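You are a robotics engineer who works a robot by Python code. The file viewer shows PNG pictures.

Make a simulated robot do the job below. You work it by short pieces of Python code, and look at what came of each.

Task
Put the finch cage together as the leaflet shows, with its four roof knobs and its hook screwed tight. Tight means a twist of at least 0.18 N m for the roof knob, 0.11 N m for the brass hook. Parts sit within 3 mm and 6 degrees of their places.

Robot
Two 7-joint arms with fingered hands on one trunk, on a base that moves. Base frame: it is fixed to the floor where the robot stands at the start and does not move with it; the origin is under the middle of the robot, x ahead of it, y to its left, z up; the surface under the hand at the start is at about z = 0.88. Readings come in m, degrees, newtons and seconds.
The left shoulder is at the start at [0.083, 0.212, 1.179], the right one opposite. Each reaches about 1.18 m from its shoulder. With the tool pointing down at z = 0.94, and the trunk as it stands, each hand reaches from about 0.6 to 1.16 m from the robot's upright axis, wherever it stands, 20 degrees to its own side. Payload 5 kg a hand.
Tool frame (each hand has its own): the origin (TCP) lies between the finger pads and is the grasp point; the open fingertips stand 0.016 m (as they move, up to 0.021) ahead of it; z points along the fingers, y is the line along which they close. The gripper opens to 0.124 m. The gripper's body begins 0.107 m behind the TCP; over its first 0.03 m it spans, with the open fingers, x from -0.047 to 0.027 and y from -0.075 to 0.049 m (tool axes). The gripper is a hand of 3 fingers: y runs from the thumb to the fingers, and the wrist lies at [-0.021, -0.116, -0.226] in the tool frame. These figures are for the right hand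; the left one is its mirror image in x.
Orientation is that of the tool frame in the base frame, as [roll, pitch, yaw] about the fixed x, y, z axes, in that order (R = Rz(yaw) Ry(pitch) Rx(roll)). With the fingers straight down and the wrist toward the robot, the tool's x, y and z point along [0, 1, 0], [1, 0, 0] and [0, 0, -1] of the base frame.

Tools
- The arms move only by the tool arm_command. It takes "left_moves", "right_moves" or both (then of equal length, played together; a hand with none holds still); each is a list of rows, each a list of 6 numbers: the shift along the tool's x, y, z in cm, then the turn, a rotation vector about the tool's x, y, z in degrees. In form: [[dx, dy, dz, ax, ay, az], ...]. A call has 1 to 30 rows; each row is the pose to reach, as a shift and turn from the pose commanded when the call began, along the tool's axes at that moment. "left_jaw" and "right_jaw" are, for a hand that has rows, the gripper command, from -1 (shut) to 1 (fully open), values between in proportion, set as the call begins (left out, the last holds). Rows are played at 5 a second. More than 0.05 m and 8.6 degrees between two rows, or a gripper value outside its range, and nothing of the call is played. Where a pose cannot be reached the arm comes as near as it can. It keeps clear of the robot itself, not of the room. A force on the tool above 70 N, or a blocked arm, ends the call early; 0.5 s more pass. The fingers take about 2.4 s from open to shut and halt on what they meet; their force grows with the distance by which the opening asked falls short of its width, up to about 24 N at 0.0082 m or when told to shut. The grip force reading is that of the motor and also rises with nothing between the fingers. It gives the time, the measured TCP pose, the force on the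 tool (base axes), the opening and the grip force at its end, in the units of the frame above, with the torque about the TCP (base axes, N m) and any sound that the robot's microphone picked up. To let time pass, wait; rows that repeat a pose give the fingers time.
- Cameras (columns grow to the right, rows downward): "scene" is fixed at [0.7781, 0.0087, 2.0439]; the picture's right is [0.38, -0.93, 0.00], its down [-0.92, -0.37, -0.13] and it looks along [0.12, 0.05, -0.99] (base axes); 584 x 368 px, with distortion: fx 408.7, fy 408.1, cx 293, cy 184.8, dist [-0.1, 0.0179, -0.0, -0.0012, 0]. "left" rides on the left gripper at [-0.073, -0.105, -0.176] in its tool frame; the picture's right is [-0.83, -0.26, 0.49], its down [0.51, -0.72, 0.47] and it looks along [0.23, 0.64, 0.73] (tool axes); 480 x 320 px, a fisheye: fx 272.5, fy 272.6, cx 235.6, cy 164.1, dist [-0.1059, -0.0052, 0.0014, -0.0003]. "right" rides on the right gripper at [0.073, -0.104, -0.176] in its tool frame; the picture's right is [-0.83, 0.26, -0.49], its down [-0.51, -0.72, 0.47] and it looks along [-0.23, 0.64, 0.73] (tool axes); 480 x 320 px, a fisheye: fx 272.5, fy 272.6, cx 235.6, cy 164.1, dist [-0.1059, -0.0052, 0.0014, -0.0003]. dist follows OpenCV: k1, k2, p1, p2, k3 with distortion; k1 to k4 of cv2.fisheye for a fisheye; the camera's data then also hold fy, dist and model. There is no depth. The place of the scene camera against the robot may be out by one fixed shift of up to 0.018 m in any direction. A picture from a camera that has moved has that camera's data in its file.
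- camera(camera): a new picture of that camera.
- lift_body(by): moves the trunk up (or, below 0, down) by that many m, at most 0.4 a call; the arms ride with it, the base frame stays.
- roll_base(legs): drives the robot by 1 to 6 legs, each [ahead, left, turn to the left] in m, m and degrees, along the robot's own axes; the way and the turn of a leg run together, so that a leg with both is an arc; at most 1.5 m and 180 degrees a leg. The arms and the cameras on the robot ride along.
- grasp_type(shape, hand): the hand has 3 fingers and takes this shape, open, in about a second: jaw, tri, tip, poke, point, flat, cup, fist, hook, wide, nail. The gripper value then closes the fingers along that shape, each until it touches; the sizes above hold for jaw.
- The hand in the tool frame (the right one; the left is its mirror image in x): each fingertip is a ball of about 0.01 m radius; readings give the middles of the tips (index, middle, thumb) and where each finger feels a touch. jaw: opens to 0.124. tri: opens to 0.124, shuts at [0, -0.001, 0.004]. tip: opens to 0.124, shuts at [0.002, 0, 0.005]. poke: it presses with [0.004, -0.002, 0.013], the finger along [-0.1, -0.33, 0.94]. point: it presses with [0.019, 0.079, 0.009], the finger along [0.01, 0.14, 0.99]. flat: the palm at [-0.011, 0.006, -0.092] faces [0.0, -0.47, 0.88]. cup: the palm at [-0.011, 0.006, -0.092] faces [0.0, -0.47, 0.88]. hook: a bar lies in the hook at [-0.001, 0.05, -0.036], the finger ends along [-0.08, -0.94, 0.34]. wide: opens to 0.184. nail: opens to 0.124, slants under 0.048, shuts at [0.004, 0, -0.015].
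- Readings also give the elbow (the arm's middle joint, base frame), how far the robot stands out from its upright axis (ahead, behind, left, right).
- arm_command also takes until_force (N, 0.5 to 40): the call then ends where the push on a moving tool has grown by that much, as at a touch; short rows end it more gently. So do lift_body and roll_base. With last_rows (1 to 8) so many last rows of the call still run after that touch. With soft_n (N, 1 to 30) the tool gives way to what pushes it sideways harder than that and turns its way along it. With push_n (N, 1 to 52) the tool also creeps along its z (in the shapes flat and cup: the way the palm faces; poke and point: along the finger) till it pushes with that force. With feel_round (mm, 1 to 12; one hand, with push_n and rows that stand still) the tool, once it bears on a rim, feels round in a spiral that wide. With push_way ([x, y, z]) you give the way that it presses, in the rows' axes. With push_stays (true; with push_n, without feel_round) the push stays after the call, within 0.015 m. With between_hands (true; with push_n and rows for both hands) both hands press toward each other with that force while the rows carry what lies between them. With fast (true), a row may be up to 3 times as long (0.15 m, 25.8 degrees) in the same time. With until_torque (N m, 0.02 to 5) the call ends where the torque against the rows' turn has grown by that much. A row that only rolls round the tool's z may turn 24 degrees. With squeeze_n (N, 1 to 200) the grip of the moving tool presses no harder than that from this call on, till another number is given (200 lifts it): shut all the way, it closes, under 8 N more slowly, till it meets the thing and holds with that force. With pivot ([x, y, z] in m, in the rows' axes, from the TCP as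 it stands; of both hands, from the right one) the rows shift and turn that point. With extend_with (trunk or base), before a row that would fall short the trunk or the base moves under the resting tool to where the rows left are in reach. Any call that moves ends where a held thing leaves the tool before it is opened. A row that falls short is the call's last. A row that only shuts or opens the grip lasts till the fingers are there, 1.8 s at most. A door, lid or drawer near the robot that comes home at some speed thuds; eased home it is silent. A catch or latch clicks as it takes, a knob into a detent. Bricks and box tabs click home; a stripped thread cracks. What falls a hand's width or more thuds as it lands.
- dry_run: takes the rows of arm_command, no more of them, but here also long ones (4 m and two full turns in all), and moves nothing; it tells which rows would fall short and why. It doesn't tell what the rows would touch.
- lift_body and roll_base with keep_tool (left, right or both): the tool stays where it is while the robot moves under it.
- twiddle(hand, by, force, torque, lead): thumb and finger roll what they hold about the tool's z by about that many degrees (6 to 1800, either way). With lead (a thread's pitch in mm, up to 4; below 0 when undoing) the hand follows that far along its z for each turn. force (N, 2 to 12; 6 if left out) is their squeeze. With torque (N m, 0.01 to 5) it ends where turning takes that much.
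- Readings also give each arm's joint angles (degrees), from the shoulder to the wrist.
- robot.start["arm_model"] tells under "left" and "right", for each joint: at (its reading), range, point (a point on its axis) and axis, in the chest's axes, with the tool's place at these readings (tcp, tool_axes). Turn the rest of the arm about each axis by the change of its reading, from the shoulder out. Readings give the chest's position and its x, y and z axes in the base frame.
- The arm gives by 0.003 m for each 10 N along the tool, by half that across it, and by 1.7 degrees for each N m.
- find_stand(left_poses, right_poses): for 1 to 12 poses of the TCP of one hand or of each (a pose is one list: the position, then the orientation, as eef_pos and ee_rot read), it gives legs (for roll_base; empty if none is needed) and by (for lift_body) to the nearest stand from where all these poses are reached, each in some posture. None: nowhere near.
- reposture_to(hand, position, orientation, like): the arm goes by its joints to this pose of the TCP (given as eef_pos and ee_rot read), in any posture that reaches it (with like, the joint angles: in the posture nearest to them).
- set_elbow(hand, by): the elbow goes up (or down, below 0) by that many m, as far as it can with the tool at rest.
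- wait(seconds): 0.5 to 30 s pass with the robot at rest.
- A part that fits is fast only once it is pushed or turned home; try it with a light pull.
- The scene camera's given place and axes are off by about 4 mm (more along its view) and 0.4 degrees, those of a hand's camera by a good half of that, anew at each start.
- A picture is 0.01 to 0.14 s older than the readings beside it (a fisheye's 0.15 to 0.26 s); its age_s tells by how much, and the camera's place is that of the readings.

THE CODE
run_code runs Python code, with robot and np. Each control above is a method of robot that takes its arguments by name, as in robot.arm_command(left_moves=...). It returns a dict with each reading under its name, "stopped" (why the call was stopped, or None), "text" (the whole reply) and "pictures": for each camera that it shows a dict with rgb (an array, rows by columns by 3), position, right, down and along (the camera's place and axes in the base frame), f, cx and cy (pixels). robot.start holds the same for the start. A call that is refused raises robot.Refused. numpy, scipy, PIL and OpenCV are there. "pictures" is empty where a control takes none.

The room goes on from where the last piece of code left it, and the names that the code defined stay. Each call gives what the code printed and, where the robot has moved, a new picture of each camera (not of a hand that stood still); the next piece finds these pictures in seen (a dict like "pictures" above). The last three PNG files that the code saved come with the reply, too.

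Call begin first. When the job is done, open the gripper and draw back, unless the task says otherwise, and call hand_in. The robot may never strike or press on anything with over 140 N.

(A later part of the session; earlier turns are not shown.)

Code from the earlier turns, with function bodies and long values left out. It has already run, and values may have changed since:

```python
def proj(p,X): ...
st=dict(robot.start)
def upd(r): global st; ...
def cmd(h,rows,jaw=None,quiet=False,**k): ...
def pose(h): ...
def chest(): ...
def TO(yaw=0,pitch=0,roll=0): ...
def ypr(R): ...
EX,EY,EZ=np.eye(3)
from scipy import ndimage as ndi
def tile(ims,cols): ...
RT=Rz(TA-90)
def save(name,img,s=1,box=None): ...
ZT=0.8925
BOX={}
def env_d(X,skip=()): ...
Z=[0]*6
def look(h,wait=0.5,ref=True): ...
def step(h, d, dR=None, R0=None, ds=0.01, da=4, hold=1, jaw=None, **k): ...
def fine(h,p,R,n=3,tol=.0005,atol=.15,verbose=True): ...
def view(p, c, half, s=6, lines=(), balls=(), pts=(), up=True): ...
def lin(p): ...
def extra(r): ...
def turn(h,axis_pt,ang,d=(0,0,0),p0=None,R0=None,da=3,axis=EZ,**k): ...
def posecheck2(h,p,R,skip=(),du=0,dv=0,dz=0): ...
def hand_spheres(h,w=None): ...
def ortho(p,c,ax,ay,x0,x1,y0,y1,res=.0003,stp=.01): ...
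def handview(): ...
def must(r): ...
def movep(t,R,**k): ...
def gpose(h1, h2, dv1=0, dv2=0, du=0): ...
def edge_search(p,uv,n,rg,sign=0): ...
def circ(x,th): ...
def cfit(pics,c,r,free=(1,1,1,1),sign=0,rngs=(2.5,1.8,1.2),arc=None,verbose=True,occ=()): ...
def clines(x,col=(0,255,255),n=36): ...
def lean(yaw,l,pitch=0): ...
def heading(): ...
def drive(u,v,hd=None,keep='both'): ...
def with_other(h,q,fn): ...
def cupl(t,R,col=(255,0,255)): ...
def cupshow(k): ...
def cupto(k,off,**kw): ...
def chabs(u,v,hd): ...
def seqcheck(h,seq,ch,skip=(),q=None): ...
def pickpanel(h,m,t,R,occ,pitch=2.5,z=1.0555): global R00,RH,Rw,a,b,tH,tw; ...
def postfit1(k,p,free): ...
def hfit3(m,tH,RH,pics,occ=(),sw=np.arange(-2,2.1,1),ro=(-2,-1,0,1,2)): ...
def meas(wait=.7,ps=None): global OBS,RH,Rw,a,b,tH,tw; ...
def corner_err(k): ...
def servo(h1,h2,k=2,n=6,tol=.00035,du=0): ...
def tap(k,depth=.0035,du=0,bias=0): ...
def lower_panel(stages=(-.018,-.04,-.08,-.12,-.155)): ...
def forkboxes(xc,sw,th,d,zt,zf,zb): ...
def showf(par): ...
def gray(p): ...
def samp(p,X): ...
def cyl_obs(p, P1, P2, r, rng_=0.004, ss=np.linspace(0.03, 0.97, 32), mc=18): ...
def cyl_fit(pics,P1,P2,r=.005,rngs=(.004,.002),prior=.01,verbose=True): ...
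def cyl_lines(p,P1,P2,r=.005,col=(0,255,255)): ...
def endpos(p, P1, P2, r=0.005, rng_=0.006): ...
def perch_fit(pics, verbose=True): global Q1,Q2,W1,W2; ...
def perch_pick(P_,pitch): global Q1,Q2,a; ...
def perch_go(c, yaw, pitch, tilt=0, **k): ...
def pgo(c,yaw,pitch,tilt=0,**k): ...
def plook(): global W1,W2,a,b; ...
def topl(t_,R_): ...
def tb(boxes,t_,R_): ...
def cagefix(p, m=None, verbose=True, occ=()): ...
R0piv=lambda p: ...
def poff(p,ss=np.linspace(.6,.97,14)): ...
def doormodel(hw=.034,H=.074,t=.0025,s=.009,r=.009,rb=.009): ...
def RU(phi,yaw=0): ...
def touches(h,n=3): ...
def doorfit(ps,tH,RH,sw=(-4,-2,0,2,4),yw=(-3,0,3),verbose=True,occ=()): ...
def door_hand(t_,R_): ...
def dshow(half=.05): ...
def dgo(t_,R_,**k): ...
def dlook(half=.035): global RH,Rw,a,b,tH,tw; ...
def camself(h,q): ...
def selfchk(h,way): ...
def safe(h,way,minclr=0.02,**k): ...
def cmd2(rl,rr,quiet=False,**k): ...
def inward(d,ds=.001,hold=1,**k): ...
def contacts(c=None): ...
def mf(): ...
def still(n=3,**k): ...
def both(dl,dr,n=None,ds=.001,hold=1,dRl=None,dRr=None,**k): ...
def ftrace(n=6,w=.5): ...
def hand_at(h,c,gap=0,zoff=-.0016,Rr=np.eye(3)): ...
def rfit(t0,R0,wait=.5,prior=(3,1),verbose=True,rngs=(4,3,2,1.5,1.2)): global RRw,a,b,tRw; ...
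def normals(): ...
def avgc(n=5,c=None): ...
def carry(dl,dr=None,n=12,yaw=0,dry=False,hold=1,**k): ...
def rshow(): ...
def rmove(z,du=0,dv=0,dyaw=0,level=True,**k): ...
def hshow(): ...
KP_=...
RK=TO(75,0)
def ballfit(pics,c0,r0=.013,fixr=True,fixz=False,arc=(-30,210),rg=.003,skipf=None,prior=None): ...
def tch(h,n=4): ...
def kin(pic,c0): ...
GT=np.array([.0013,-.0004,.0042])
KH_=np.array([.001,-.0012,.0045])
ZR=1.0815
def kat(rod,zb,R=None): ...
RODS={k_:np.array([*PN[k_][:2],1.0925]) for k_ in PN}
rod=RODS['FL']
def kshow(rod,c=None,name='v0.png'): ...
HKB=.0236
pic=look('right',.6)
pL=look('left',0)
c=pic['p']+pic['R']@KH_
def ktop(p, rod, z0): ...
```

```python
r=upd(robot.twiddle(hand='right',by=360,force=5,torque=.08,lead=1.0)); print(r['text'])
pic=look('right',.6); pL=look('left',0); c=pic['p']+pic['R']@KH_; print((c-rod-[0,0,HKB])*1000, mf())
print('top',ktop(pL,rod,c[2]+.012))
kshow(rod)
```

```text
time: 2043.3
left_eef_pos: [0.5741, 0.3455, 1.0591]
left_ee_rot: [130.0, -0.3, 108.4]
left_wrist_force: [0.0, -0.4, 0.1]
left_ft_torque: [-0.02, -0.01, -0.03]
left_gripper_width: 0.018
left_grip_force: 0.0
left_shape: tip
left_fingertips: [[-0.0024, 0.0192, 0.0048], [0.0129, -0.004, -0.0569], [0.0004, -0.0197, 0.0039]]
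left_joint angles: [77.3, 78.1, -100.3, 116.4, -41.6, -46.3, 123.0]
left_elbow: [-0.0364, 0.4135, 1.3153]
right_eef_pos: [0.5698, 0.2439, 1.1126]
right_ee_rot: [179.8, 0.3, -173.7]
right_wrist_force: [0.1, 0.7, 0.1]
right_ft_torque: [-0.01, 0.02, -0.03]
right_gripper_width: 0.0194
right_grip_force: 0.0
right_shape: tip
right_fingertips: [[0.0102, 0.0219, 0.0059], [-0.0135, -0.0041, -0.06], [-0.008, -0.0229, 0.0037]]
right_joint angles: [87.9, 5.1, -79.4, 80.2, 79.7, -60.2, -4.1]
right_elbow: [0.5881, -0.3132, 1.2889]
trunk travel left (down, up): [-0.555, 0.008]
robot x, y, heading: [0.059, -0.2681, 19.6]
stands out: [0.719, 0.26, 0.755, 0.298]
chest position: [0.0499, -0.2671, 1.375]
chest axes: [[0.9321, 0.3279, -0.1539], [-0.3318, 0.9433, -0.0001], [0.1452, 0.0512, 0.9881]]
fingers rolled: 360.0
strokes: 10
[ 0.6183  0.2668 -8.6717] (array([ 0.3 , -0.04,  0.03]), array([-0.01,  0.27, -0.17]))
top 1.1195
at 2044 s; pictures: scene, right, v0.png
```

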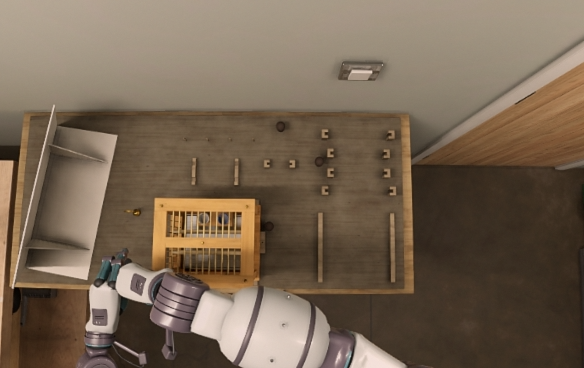

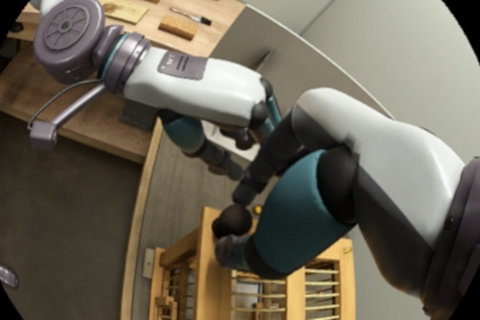

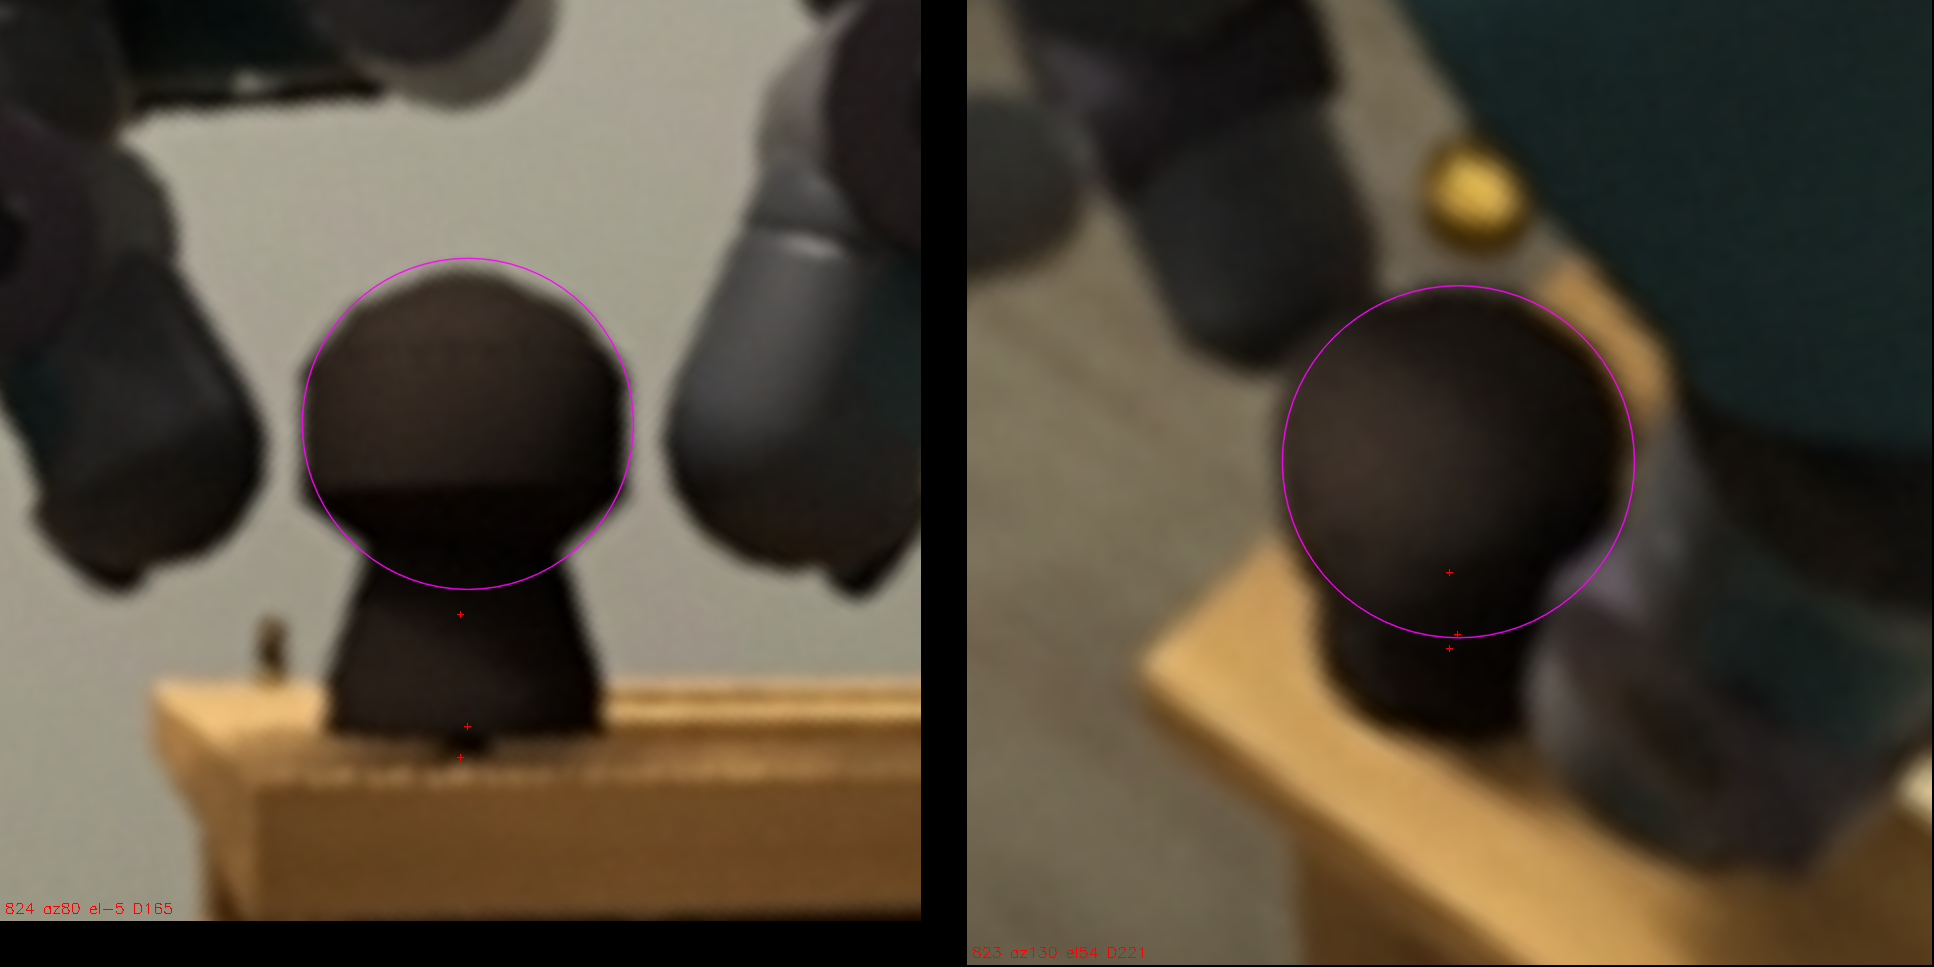

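```python
def tw(h,**k):
    r=upd(robot.twiddle(hand=h,**k)); L_=r['text'].split('\n'); i=[j for j,l in enumerate(L_) if l.startswith('chest axes')][0]
    print('t',r['time'],r['stopped'],[l for l in L_ if l.startswith((h+'_ft',h+'_wrist',h+'_gr',h+'_touch'))],L_[i+1:], ypr(pose(h)[1]), pose(h)[0]); return r
r=tw('right',by=720,force=6,torque=.08,lead=1.4)
pic=look('right',.6); pL=look('left',0); c=pic['p']+pic['R']@KH_; print((c-rod-[0,0,HKB])*1000, mf())
print('top',ktop(pL,rod,c[2]+.012))
kshow(rod)
```

```text
t 2087.9 the twist at the wrist rose to the torque asked for ['right_wrist_force: [-0.3, 0.4, 0.3]', 'right_ft_torque: [-0.01, 0.01, 0.01]', 'right_gripper_width: 0.0438', 'right_grip_force: 0.1'] ['fingers rolled: 629.0', 'strokes: 16', 'stopped: the twist at the wrist rose to the torque asked for'] [75.08  0.1  -0.5 ] [-0.0209  0.6186  1.109 ]
[  0.5964   1.019  -12.4204] (array([-0.04, -0.22, -0.05]), array([-0.15, -0.14, -0.02]))
top 1.1176
at 2088 s; pictures: scene, right, v0.png
```

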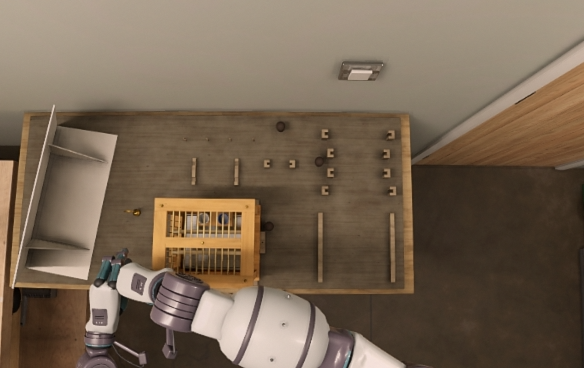

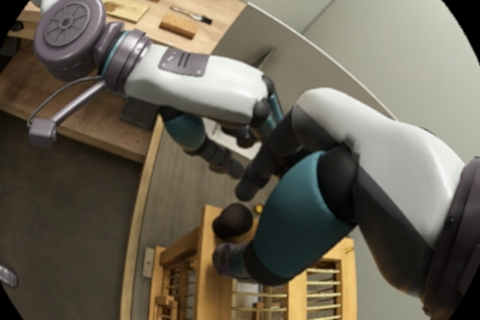

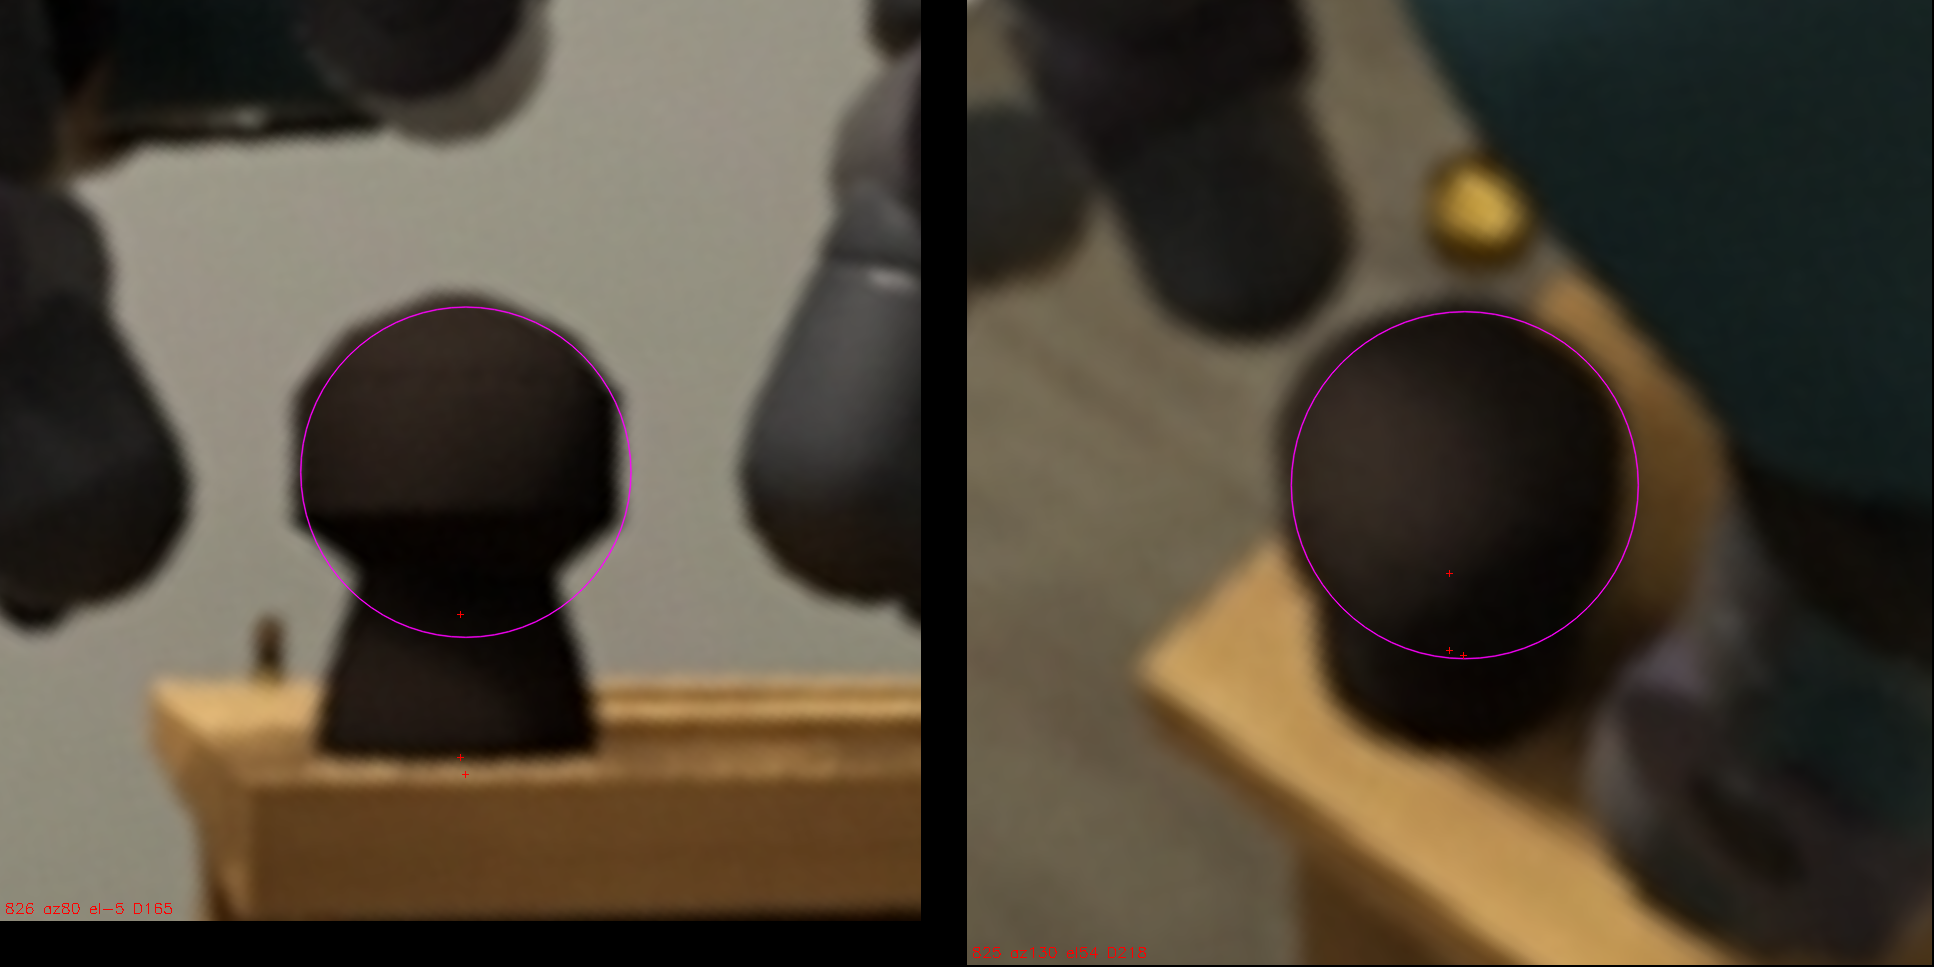

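```python
pic=fine('right',kat(rod,ZR),RK,n=2)
r=tw('right',by=120,force=12,torque=.24,lead=1.2)
pic=look('right',.6); pL=look('left',0); c=pic['p']+pic['R']@KH_; print((c-rod-[0,0,HKB])*1000, mf())
print('top',ktop(pL,rod,c[2]+.012))
kshow(rod)
```

```text
fine right pic829 it2 err [ 0.82 -0.22 -0.62] [-0.   -0.06 -0.08] lm 1
t 2150.4 the twist at the wrist rose to the torque asked for ['right_wrist_force: [0.5, 0.3, 0.1]', 'right_ft_torque: [0.0, -0.01, -0.01]', 'right_gripper_width: 0.0448', 'right_grip_force: 0.0'] ['fingers rolled: 74.0', 'strokes: 2', 'stopped: the twist at the wrist rose to the torque asked for'] [75.38  0.2   0.5 ] [-0.0235  0.6192  1.1108]
[-2.3916  1.3528 -9.8612] (array([-0.13, -0.29,  0.  ]), array([-0.06,  0.13,  0.45]))
top 1.1174
at 2151 s; pictures: scene, v0.png
```

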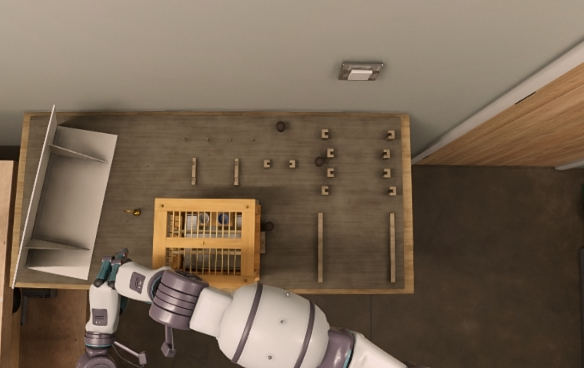

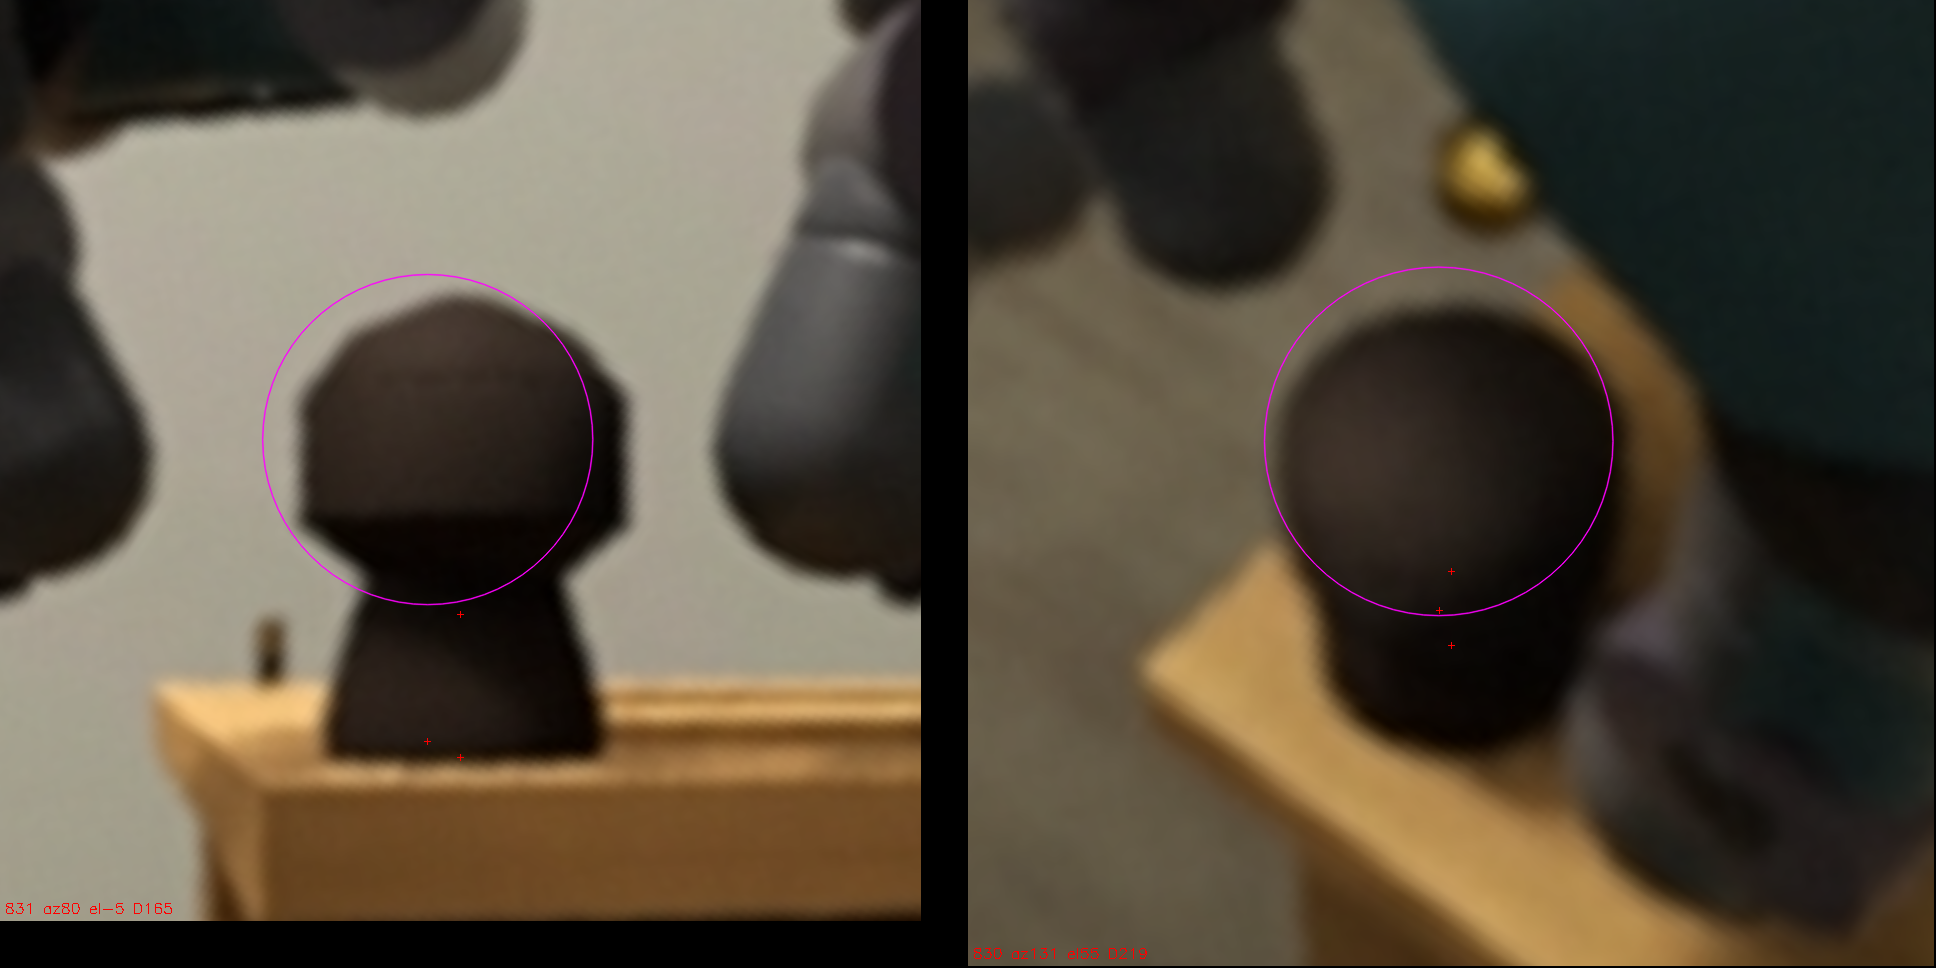

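```python
def tq(h,n=4):
    T_=[];F_=[]
    for i in range(n):
        upd(robot.arm_command(**{h+'_moves':[Z]})); T_.append(st[h+'_ft_torque']); F_.append(st[h+'_wrist_force'])
    return RT.T@np.mean(T_,0),RT.T@np.mean(F_,0)
def ramp(h,axis,target,da=3,maxa=36,n=4):
    tot=0; T0,F0=tq(h,n); print('start',T0.round(3),F0.round(1),st.get(h+'_touch'),st[h+'_grip_force'])
    while tot<maxa:
        r=turn(h,axis,-da,da=1.5,quiet=True); tot+=da; T_,F_=tq(h,n); p_=pose(h)[0]
        Tz=T_[2]+np.cross(p_-axis,F_)[2]
        print(tot,'Tz',round(Tz,3),'F',F_.round(1),'yaw',ypr(pose(h)[1])[0],'tips',[np.round(np.array(st[h+'_fingertips'][i])*1000,0).tolist() for i in(0,2)],'g',st[h+'_grip_force'],extra(r)[:0],r.get('sound',''),r['stopped'] or '')
        if Tz>=target or r['stopped']: break
    return tot,Tz
cmd('right',[Z]*2,jaw=-.3,quiet=True)
pic=fine('right',kat(rod,ZR+.0005),RK,n=2)
cmd('right',[Z]*3,jaw=-1,squeeze_n=20)
ax=np.array([*rod[:2],1.105])
print(ramp('right',ax,.21,da=3,maxa=24))
pic=look('right',0); pL=look('left',0); kshow(rod)
```

```text
fine right pic834 it2 err [ 0.52 -0.48  0.57] [ 0.34 -0.15  0.24] lm 1
t=2156.5 stop=None r p=[-0.0222  0.6185  1.1085] ypr=[74.68  0.    0.4 ] F=[ 0.3  0.3 -0.9] T=[ 0.02 -0.02  0.  ] w=0.0228 g=19.9 left_mean force: [0.03, -0.03, -0.02] | right_mean force: [0.13, -0.13, 0.14] | right_touch: [[0.002, 0.0118, 0.0043], -, [0.0009, -0.0139, 0.0019]]
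start [ 0.003  0.001 -0.03 ] [ 0.9  0.3 -0.5] [[0.0019, 0.0118, 0.0053], None, [0.0007, -0.0133, 0.0033]] 19.7
3 Tz 0.052 F [0.6 0.5 0.1] yaw 71.98 tips [[3.0, 18.0, 5.0], [-1.0, -21.0, 3.0]] g 19.6   
6 Tz 0.105 F [ 0.4  2.  -0.4] yaw 68.98 tips [[2.0, 20.0, 4.0], [-1.0, -21.0, 3.0]] g 19.8   
9 Tz 0.162 F [-0.   1.   0.3] yaw 66.28 tips [[2.0, 19.0, 5.0], [-2.0, -21.0, 2.0]] g 19.4   
12 Tz 0.201 F [-0.1  1.8  0.4] yaw 63.38 tips [[2.0, 19.0, 5.0], [1.0, -21.0, 3.0]] g 20.2   
15 Tz 0.202 F [ 0.5 -0.8 -0.2] yaw 60.38 tips [[2.0, 19.0, 5.0], [1.0, -21.0, 3.0]] g 19.5   
18 Tz 0.225 F [-0.8 -0.6  0.1] yaw 57.48 tips [[2.0, 19.0, 5.0], [-0.0, -21.0, 3.0]] g 20.5   
(18, np.float64(0.22477455061366075))
at 2170 s; pictures: scene, right, v0.png
```

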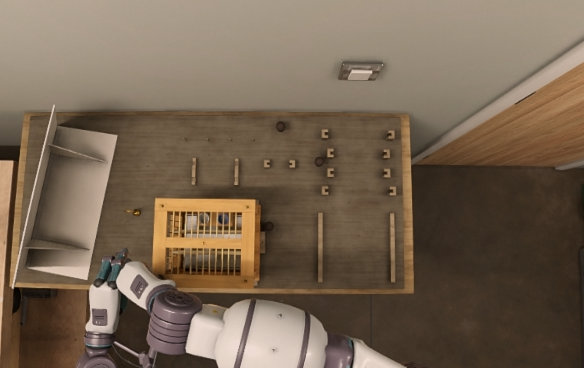

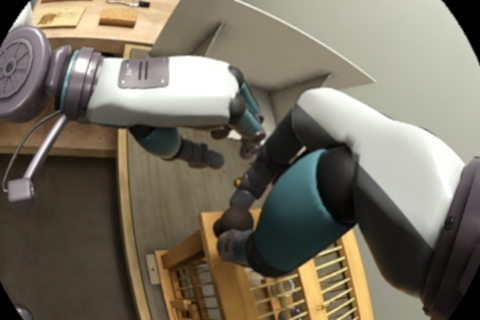

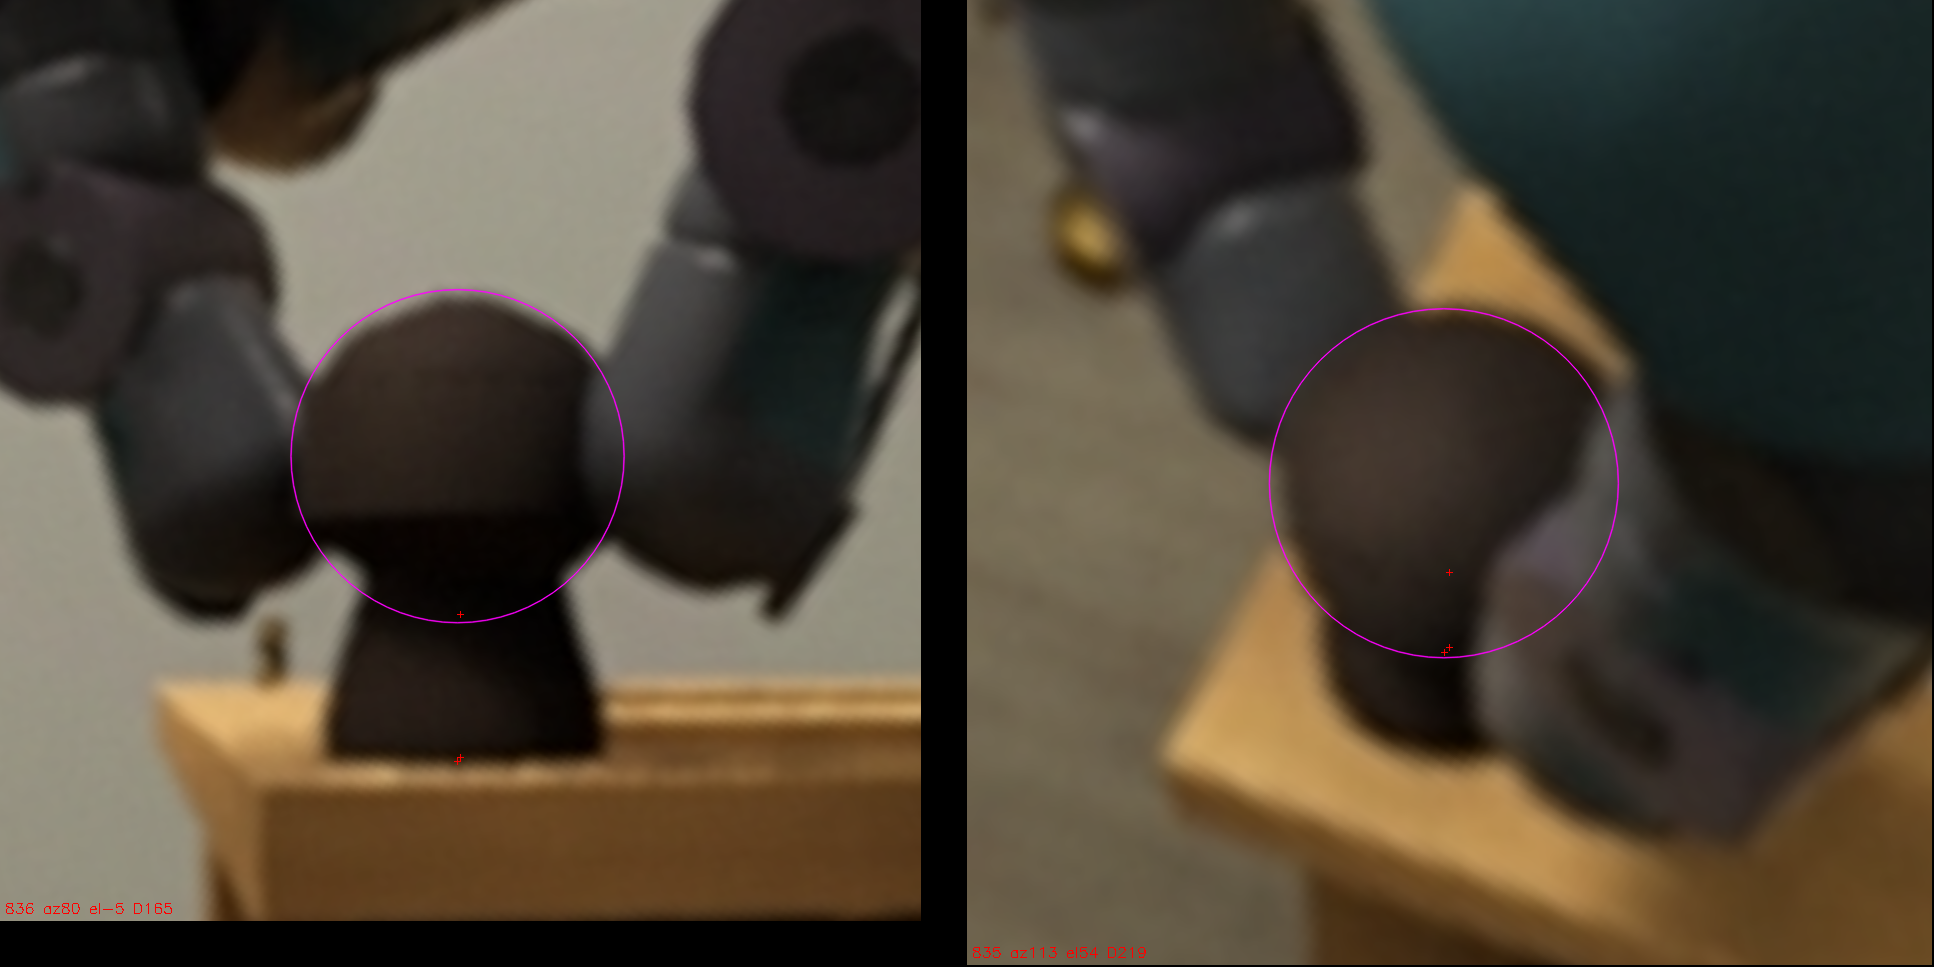

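```python
print(ramp('right',ax,.25,da=3,maxa=18))
T_,F_=tq('right',8); print(T_.round(3),F_.round(1))
turn('right',ax,7,da=2.5,quiet=True); T_,F_=tq('right',3); print(T_.round(3),F_.round(1))
cmd('right',[Z]*3,jaw=-.25)
pic=look('right',0); pL=look('left',0); print(ktop(pL,rod,1.1175)); kshow(rod)
```

```text
start [0.015 0.045 0.235] [-0.8 -0.6 -0.1] [[0.0022, 0.0117, 0.0053], None, [-0.0004, -0.0141, 0.0029]] 20.2
3 Tz 0.257 F [-0.7 -1.5  0.1] yaw 54.48 tips [[2.0, 19.0, 5.0], [-0.0, -21.0, 3.0]] g 20.2   
(3, np.float64(0.25736207451302495))
[-0.018  0.054  0.245] [-0.4 -1.2 -0.2]
[0.014 0.009 0.093] [0.6 1.5 0. ]
t=2178.7 stop=None r p=[-0.0225  0.6185  1.1104] ypr=[60.88  0.2   0.3 ] F=[ 0.5 -0.2  0.7] T=[-0.    0.02 -0.01] w=0.0473 g=0.0 left_mean force: [0.16, 0.12, -0.07] | right_mean force: [0.24, -0.11, 0.08]
1.1174
at 2179 s; pictures: scene, right, v0.png
```

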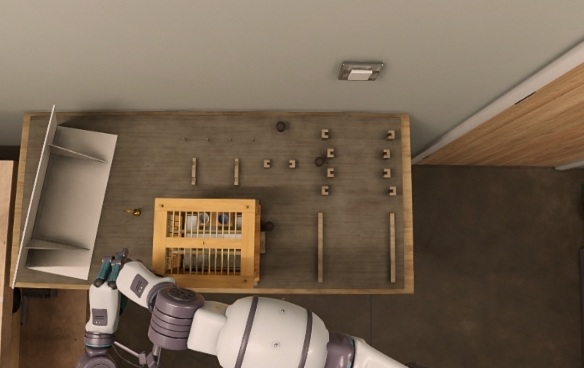

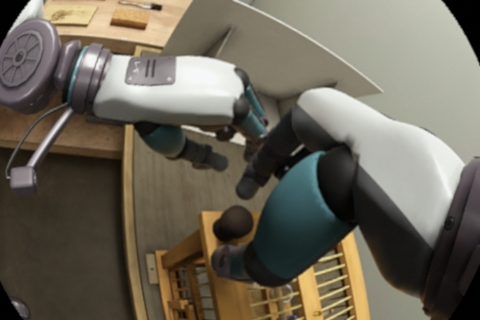

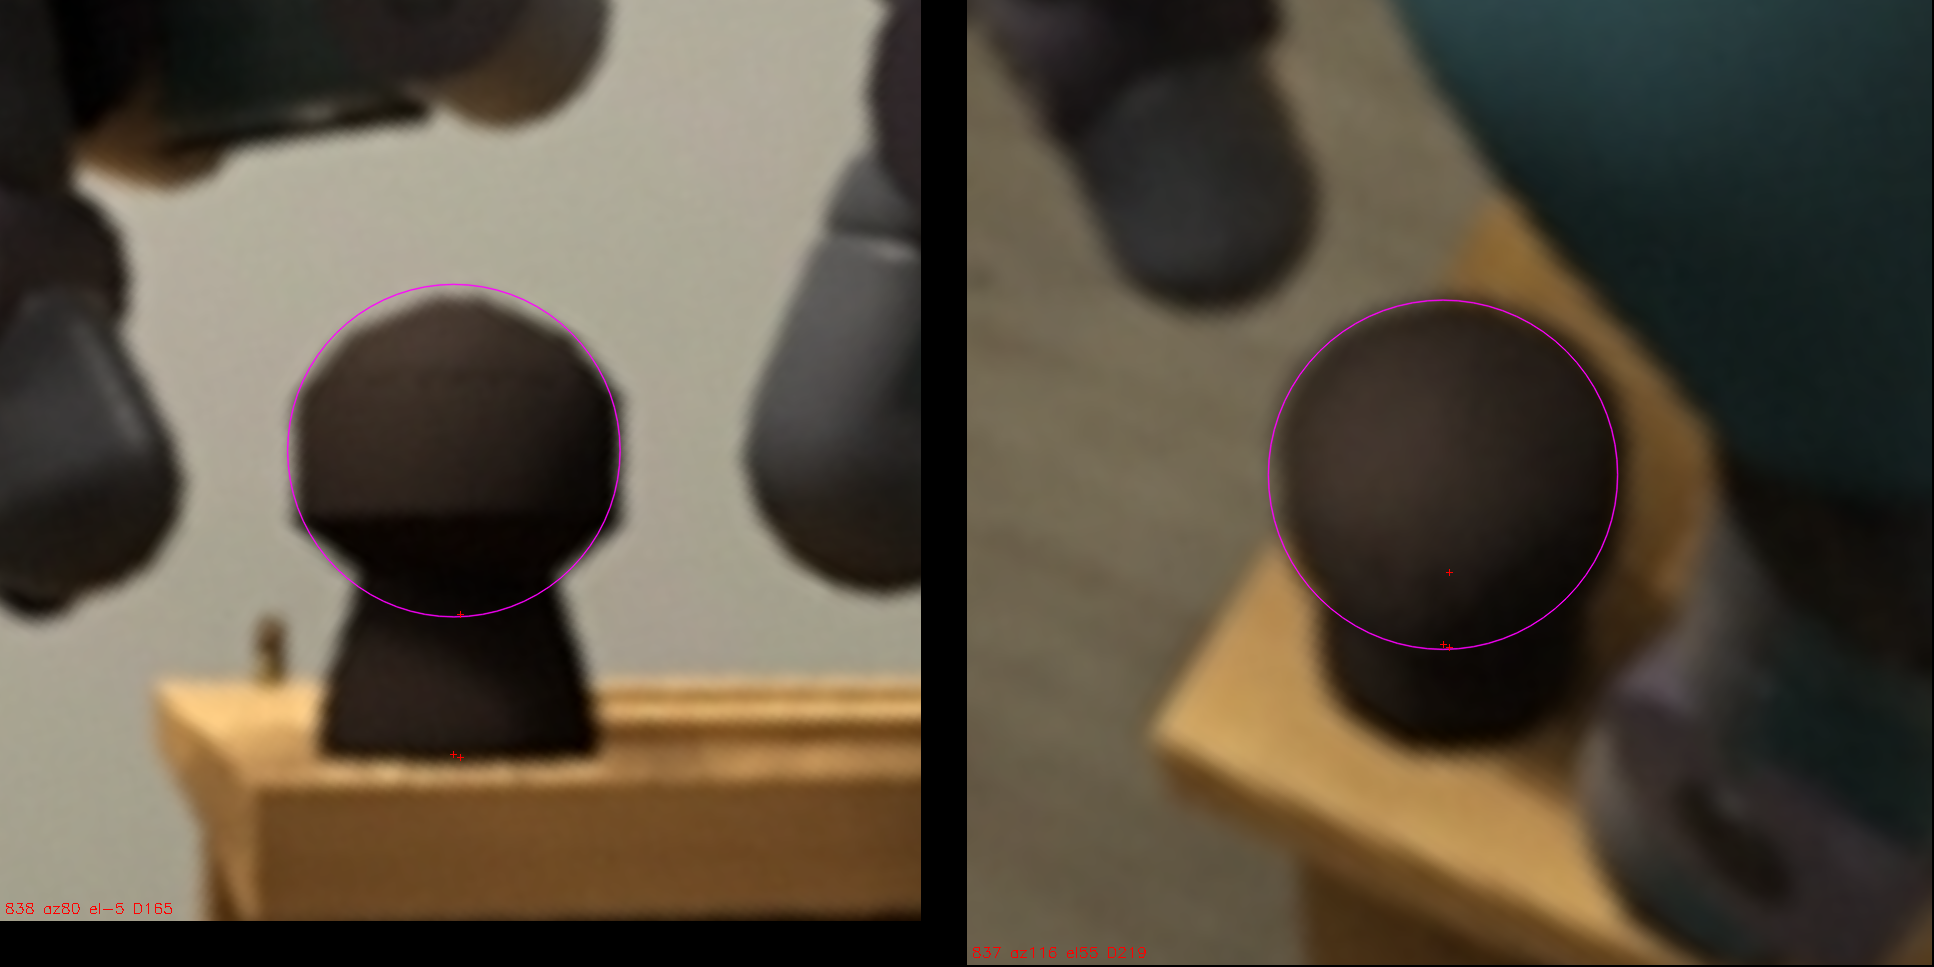

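```python
def knobbox(rod): return (np.array([rod[0]-.013,rod[1]-.013,1.08]),np.array([rod[0]+.013,rod[1]+.013,1.118]))
step('right',[0,0,.06],ds=.015)
BOX['knFL']=knobbox(RODS['FL'])
must(safe('right',[((.15,.68,1.2),TO(45,0)),((.36,.80,1.12),TO(20,0))],minclr=.015))
vs=[]
for p_,R_ in [((.38,.90,1.0),TO(20,0)),((.36,.95,.98),TO(0,15)),((.34,.96,.99),TO(45,0))]:
    r=safe('right',[(p_,R_)],minclr=.02,quiet=True)
    if r is None: break
    vs.append(look('right',.6))
print([p['nlm'] for p in vs], st['right_joint angles'],chest()[0])
ims=[view(p,KP_[k_],(.07,.05),5*np.linalg.norm(p['position']-KP_[k_])/.25,balls=[(KP_[k_],.013)],pts=[[*KP_[k_][:2],ZT]]) for k_ in('k3','k4') for p in vs]
save('v0.png',tile(ims,len(vs)))
```

```text
t=2180.2 stop=None r p=[-0.0209  0.6179  1.1684] ypr=[60.88  0.2   0.3 ] F=[ 0.3  0.4 -0.1] T=[ 0.01  0.01 -0.01] w=0.0477 g=0.1 
t=2184.1 stop=None r p=[0.3586 0.8014 1.1226] ypr=[19.78  0.   -0.2 ] F=[-0.1 -0.1 -0.9] T=[-0.04 -0.02  0.  ] w=0.0477 g=0.1 
   clr plan (np.float64(0.041), 0) now (np.float64(0.145), 3) q [92.1, 32.4, -82.3, 82.4, 65.0, -61.1, 32.0]
DRY ['right hand would fall short: row 1 (row 1: the arm is stretched; short by 0.004 m and 8.0 degrees; the last pose is in reach with the trunk moved by -0.05 m; with extend_with the robot looks for a place from which the rows are in reach)', 'right fingertips at the last pose, as now bent (base frame): [[1.03, 0.061, 0.984], [1.027, 0.021, 1.046], [1.004, -0.001, 0.986]]']
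[1, 0] [82.7, 18.1, -85.0, 55.4, 35.1, -43.3, 57.4] [ 0.268  -0.0498  1.3739]
at 2188 s; pictures: scene, right, v0.png
```

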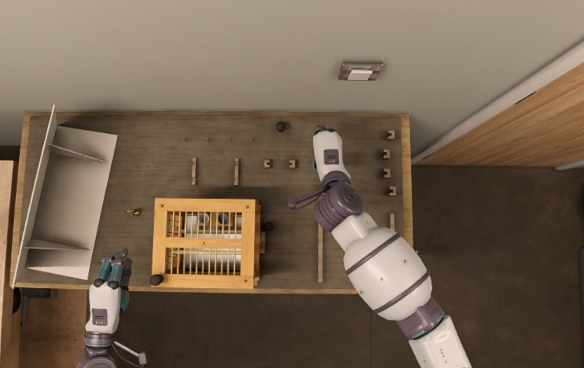

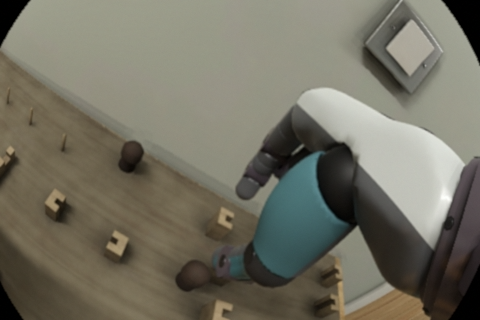

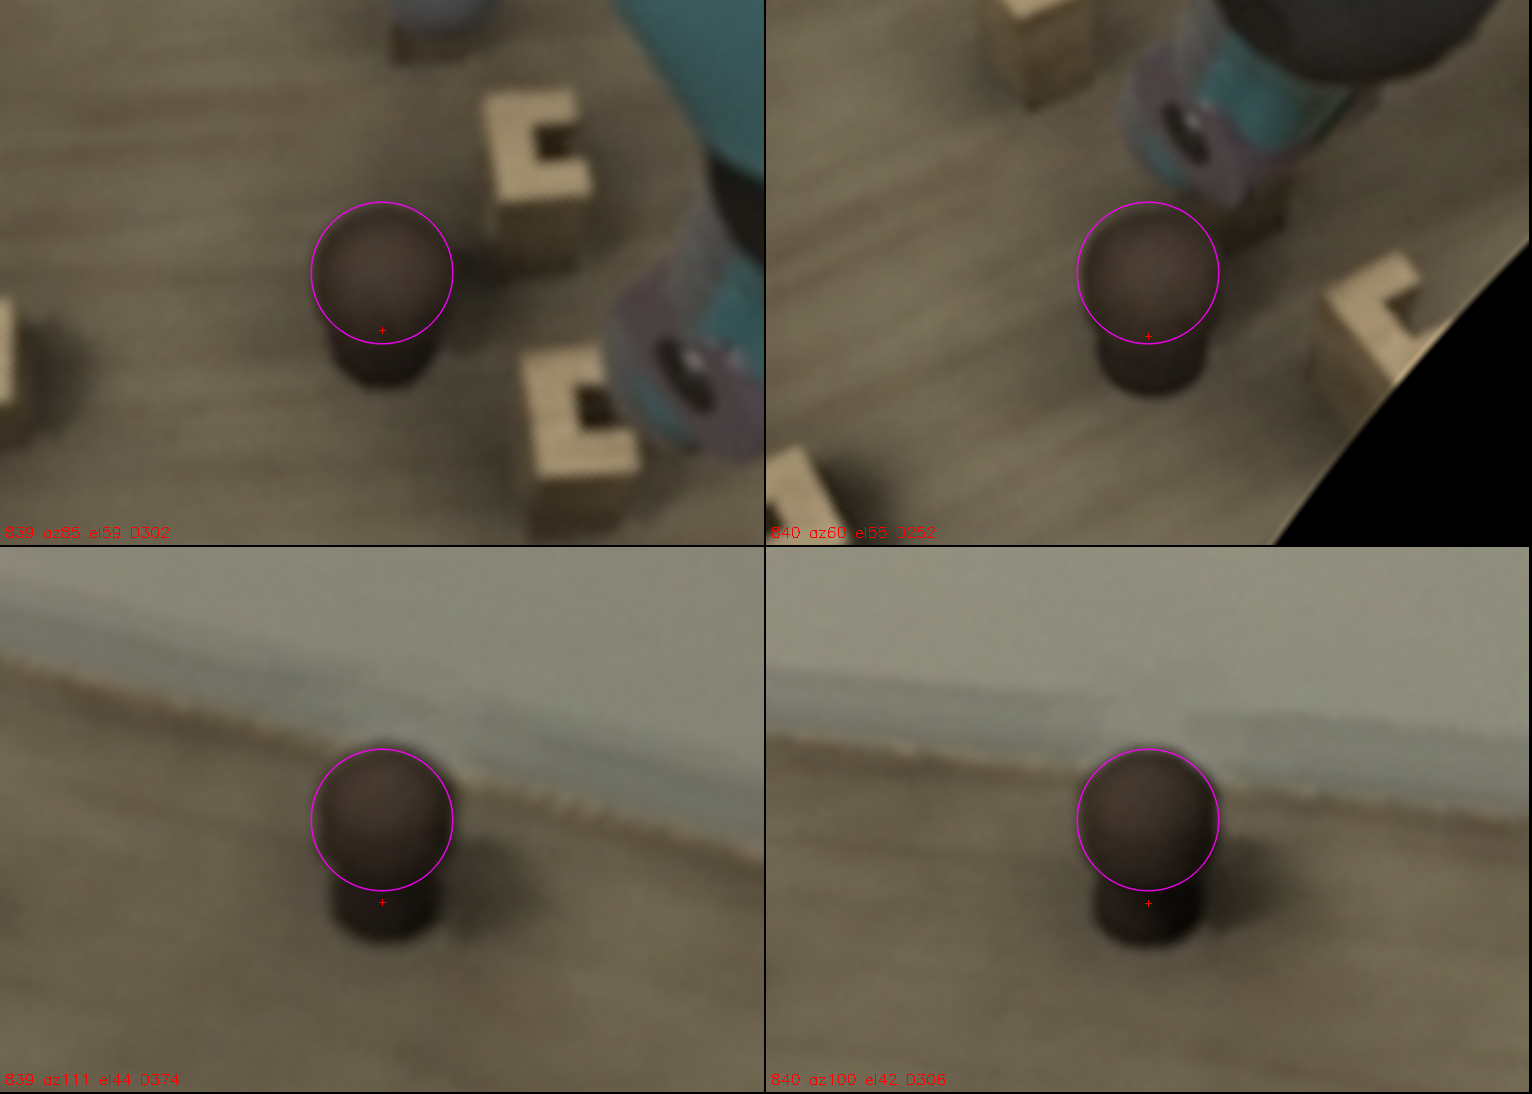

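```python
print(st['stands out'], heading())
for k_ in('k3','k4'): print(k_,ballfit(vs,KP_[k_],r0=.0132,prior=[.003,.003,.0001]))
im=ortho(vs[0],[0,0,ZT+.03],EX,-EY,.25,.43,-1.02,-.84,res=.00025); save('v0.png',im)
for dv_ in(0,.08,.14):
    posecheck2('right',KP_['k3']+[0,0,.0042],TO(0,0),skip=('k3',),dv=dv_)
    for y_ in(35,50,65): posecheck2('right',KP_['k4']+[0,0,.0042],TO(y_,0),skip=('k4',),dv=dv_)
def cldet(h,p,R,skip=(),w=None):
    C,r_=hand_spheres(h,w); X_=np.array(p)+C@R.T; return ((env_d(X_,skip=skip)-r_)*1000).round().astype(int)
for y_ in(20,35,50,65): print(y_,cldet('right',KP_['k4']+[0,0,.0042],TO(y_,0),('k4',),.04))
for y_,pi_,ro_ in[(0,0,0),(20,0,0),(35,0,0),(50,0,0),(20,0,10),(20,0,-10),(10,0,15),(10,0,-15),(0,10,-15),(0,10,15),(30,10,0),(60,15,0),(90,15,0),(90,25,0),(170,0,0)]:
    R_=TO(y_,pi_,ro_); print(y_,pi_,ro_,cldet('right',KP_['k1']-R_@GT,R_,('k1',),.04))
```

```text
[1.048, 0.26, 0.755, 0.411] 88.38
k3 (array([0.3594, 0.9277, 0.9144]), np.float64(0.013200172888713045), 45, np.float64(0.25))
k4 (array([0.2494, 1.0277, 0.9144]), np.float64(0.013199958383888528), 62, np.float64(0.31))
right [0.359 0.929 0.919] [-0.  0.  0.] 0 0 [ 75.  10. -62.  42.  39. -54.  32.] e0 clr 0.037@3 [ 86.  12. -97.  42.  63. -44.  43.] e0 clr 0.037@3
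right [0.249 1.027 0.919] [35.  0.  0.] 0 0 [ 78.  -3. -70.  19.  76. -41. -23.] e121 clr -0.009@3 [ 80.  -2. -84.  19.  94. -39. -25.] e126 clr -0.014@3
right [0.249 1.027 0.919] [50.  0.  0.] 0 0 [ 77.  -3. -62.  19.  80. -47. -44.] e136 clr -0.002@3 [ 79.  -1. -78.  19. 100. -45. -46.] e139 clr -0.005@3
right [0.249 1.027 0.919] [65.  0.  0.] 0 0 [ 78.  -3. -58.  19.  83. -55. -61.] e152 clr 0.006@3 [ 80.  -1. -76.  19. 105. -52. -63.] e153 clr 0.008@3
right [0.359 0.929 0.919] [-0.  0.  0.] 0 0.08 [ 69.  20. -64.  67.  34. -63.  43.] e0 clr 0.037@3 [  88.   23. -100.   67.   53.  -49.   60.] e0 clr 0.037@3
right [0.249 1.027 0.919] [35.  0.  0.] 0 0.08 [ 80.  -3. -68.  19.  76. -44. -23.] e24 clr 0.013@3 [ 83.  -2. -85.  19.  94. -41. -23.] e25 clr 0.014@3
right [0.249 1.027 0.919] [50.  0.  0.] 0 0.08 [ 79.  -2. -62.  19.  81. -50. -44.] e46 clr 0.023@3 [ 82.  -1. -79.  19. 100. -47. -45.] e47 clr 0.022@3
right [0.249 1.027 0.919] [65.  0.  0.] 0 0.08 [ 79.   0. -62.  23.  88. -52. -59.] e51 clr 0.035@3 [ 83.  -7. -74.   4. 108. -57. -71.] e71 clr 0.024@3
right [0.359 0.929 0.919] [-0.  0.  0.] 0 0.14 [ 65.  26. -64.  80.  32. -68.  49.] e0 clr 0.037@3 [  88.   28. -101.   80.   47.  -53.   69.] e0 clr 0.037@3
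right [0.249 1.027 0.919] [35.  0.  0.] 0 0.14 [ 74.   7. -63.  43.  61. -50.  -8.] e0 clr -0.011@3 [ 84.   9. -91.  43.  84. -40.  -3.] e0 clr -0.011@3
right [0.249 1.027 0.919] [50.  0.  0.] 0 0.14 [ 76.   3. -60.  32.  75. -53. -35.] e0 clr -0.006@5 [ 83.   5. -84.  32.  98. -46. -35.] e0 clr -0.006@5
right [0.249 1.027 0.919] [65.  0.  0.] 0 0.14 [ 83.  -8. -55.   4.  88. -59. -70.] e7 clr 0.008@5 [ 84.  -7. -76.   4. 109. -58. -70.] e7 clr 0.008@5
20 [  8  39  12 -14  48 -14  12  47  68  74  93  72]
35 [ 10  35  12  -9  48 -11  11  40  62  61  71  82]
50 [ 10  31  12  -2  48  -6  10  31  53  43  41 108]
65 [ 10  28  12   7  46   0  10  21  42  24  11 141]
0 0 0 [ 1 43  4 11 23  4  9  3 13 10 19 -2]
20 0 0 [-2 44 12 -4 35 -7  8 15 30 34 47 -8]
35 0 0 [ -2  44  12 -14  43 -14   8  23  41  49  68  12]
50 0 0 [ -2  41  12 -21  47 -19   7  28  50  59  84  44]
20 0 10 [-2 54 11  3 42  7 25 39 45 62 76 17]
20 0 -10 [ -2  34  12 -10  28 -19 -10  -7  14   6  20 -18]
10 0 15 [-2 59  8 13 40 20 36 46 45 66 76 17]
10 0 -15 [ -2  28   8  -7  18 -22 -21 -21  -3 -22  -2 -28]
0 10 -15 [  6  27   0   1  11 -12 -21 -23 -12 -36 -23 -17]
0 10 15 [  6  59   1  21  32  27  38  43  37  55  51 -12]
30 10 0 [ 4 49  6 -7 38 -1 18 35 45 59 69 13]
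60 15 0 [  1  54   3 -11  37   1  31  64  72 100 128 102]
90 15 0 [ -4  45   3 -15  37  -2  32  69  72 105 140 153]
90 25 0 [ -2  55  -3  -6  28  14  49  93  58 110 123 124]
170 0 0 [ -1  15   6   7  20  -4  -2 -12  13 -13  30 104]
at 2188 s; pictures: v0.png
```

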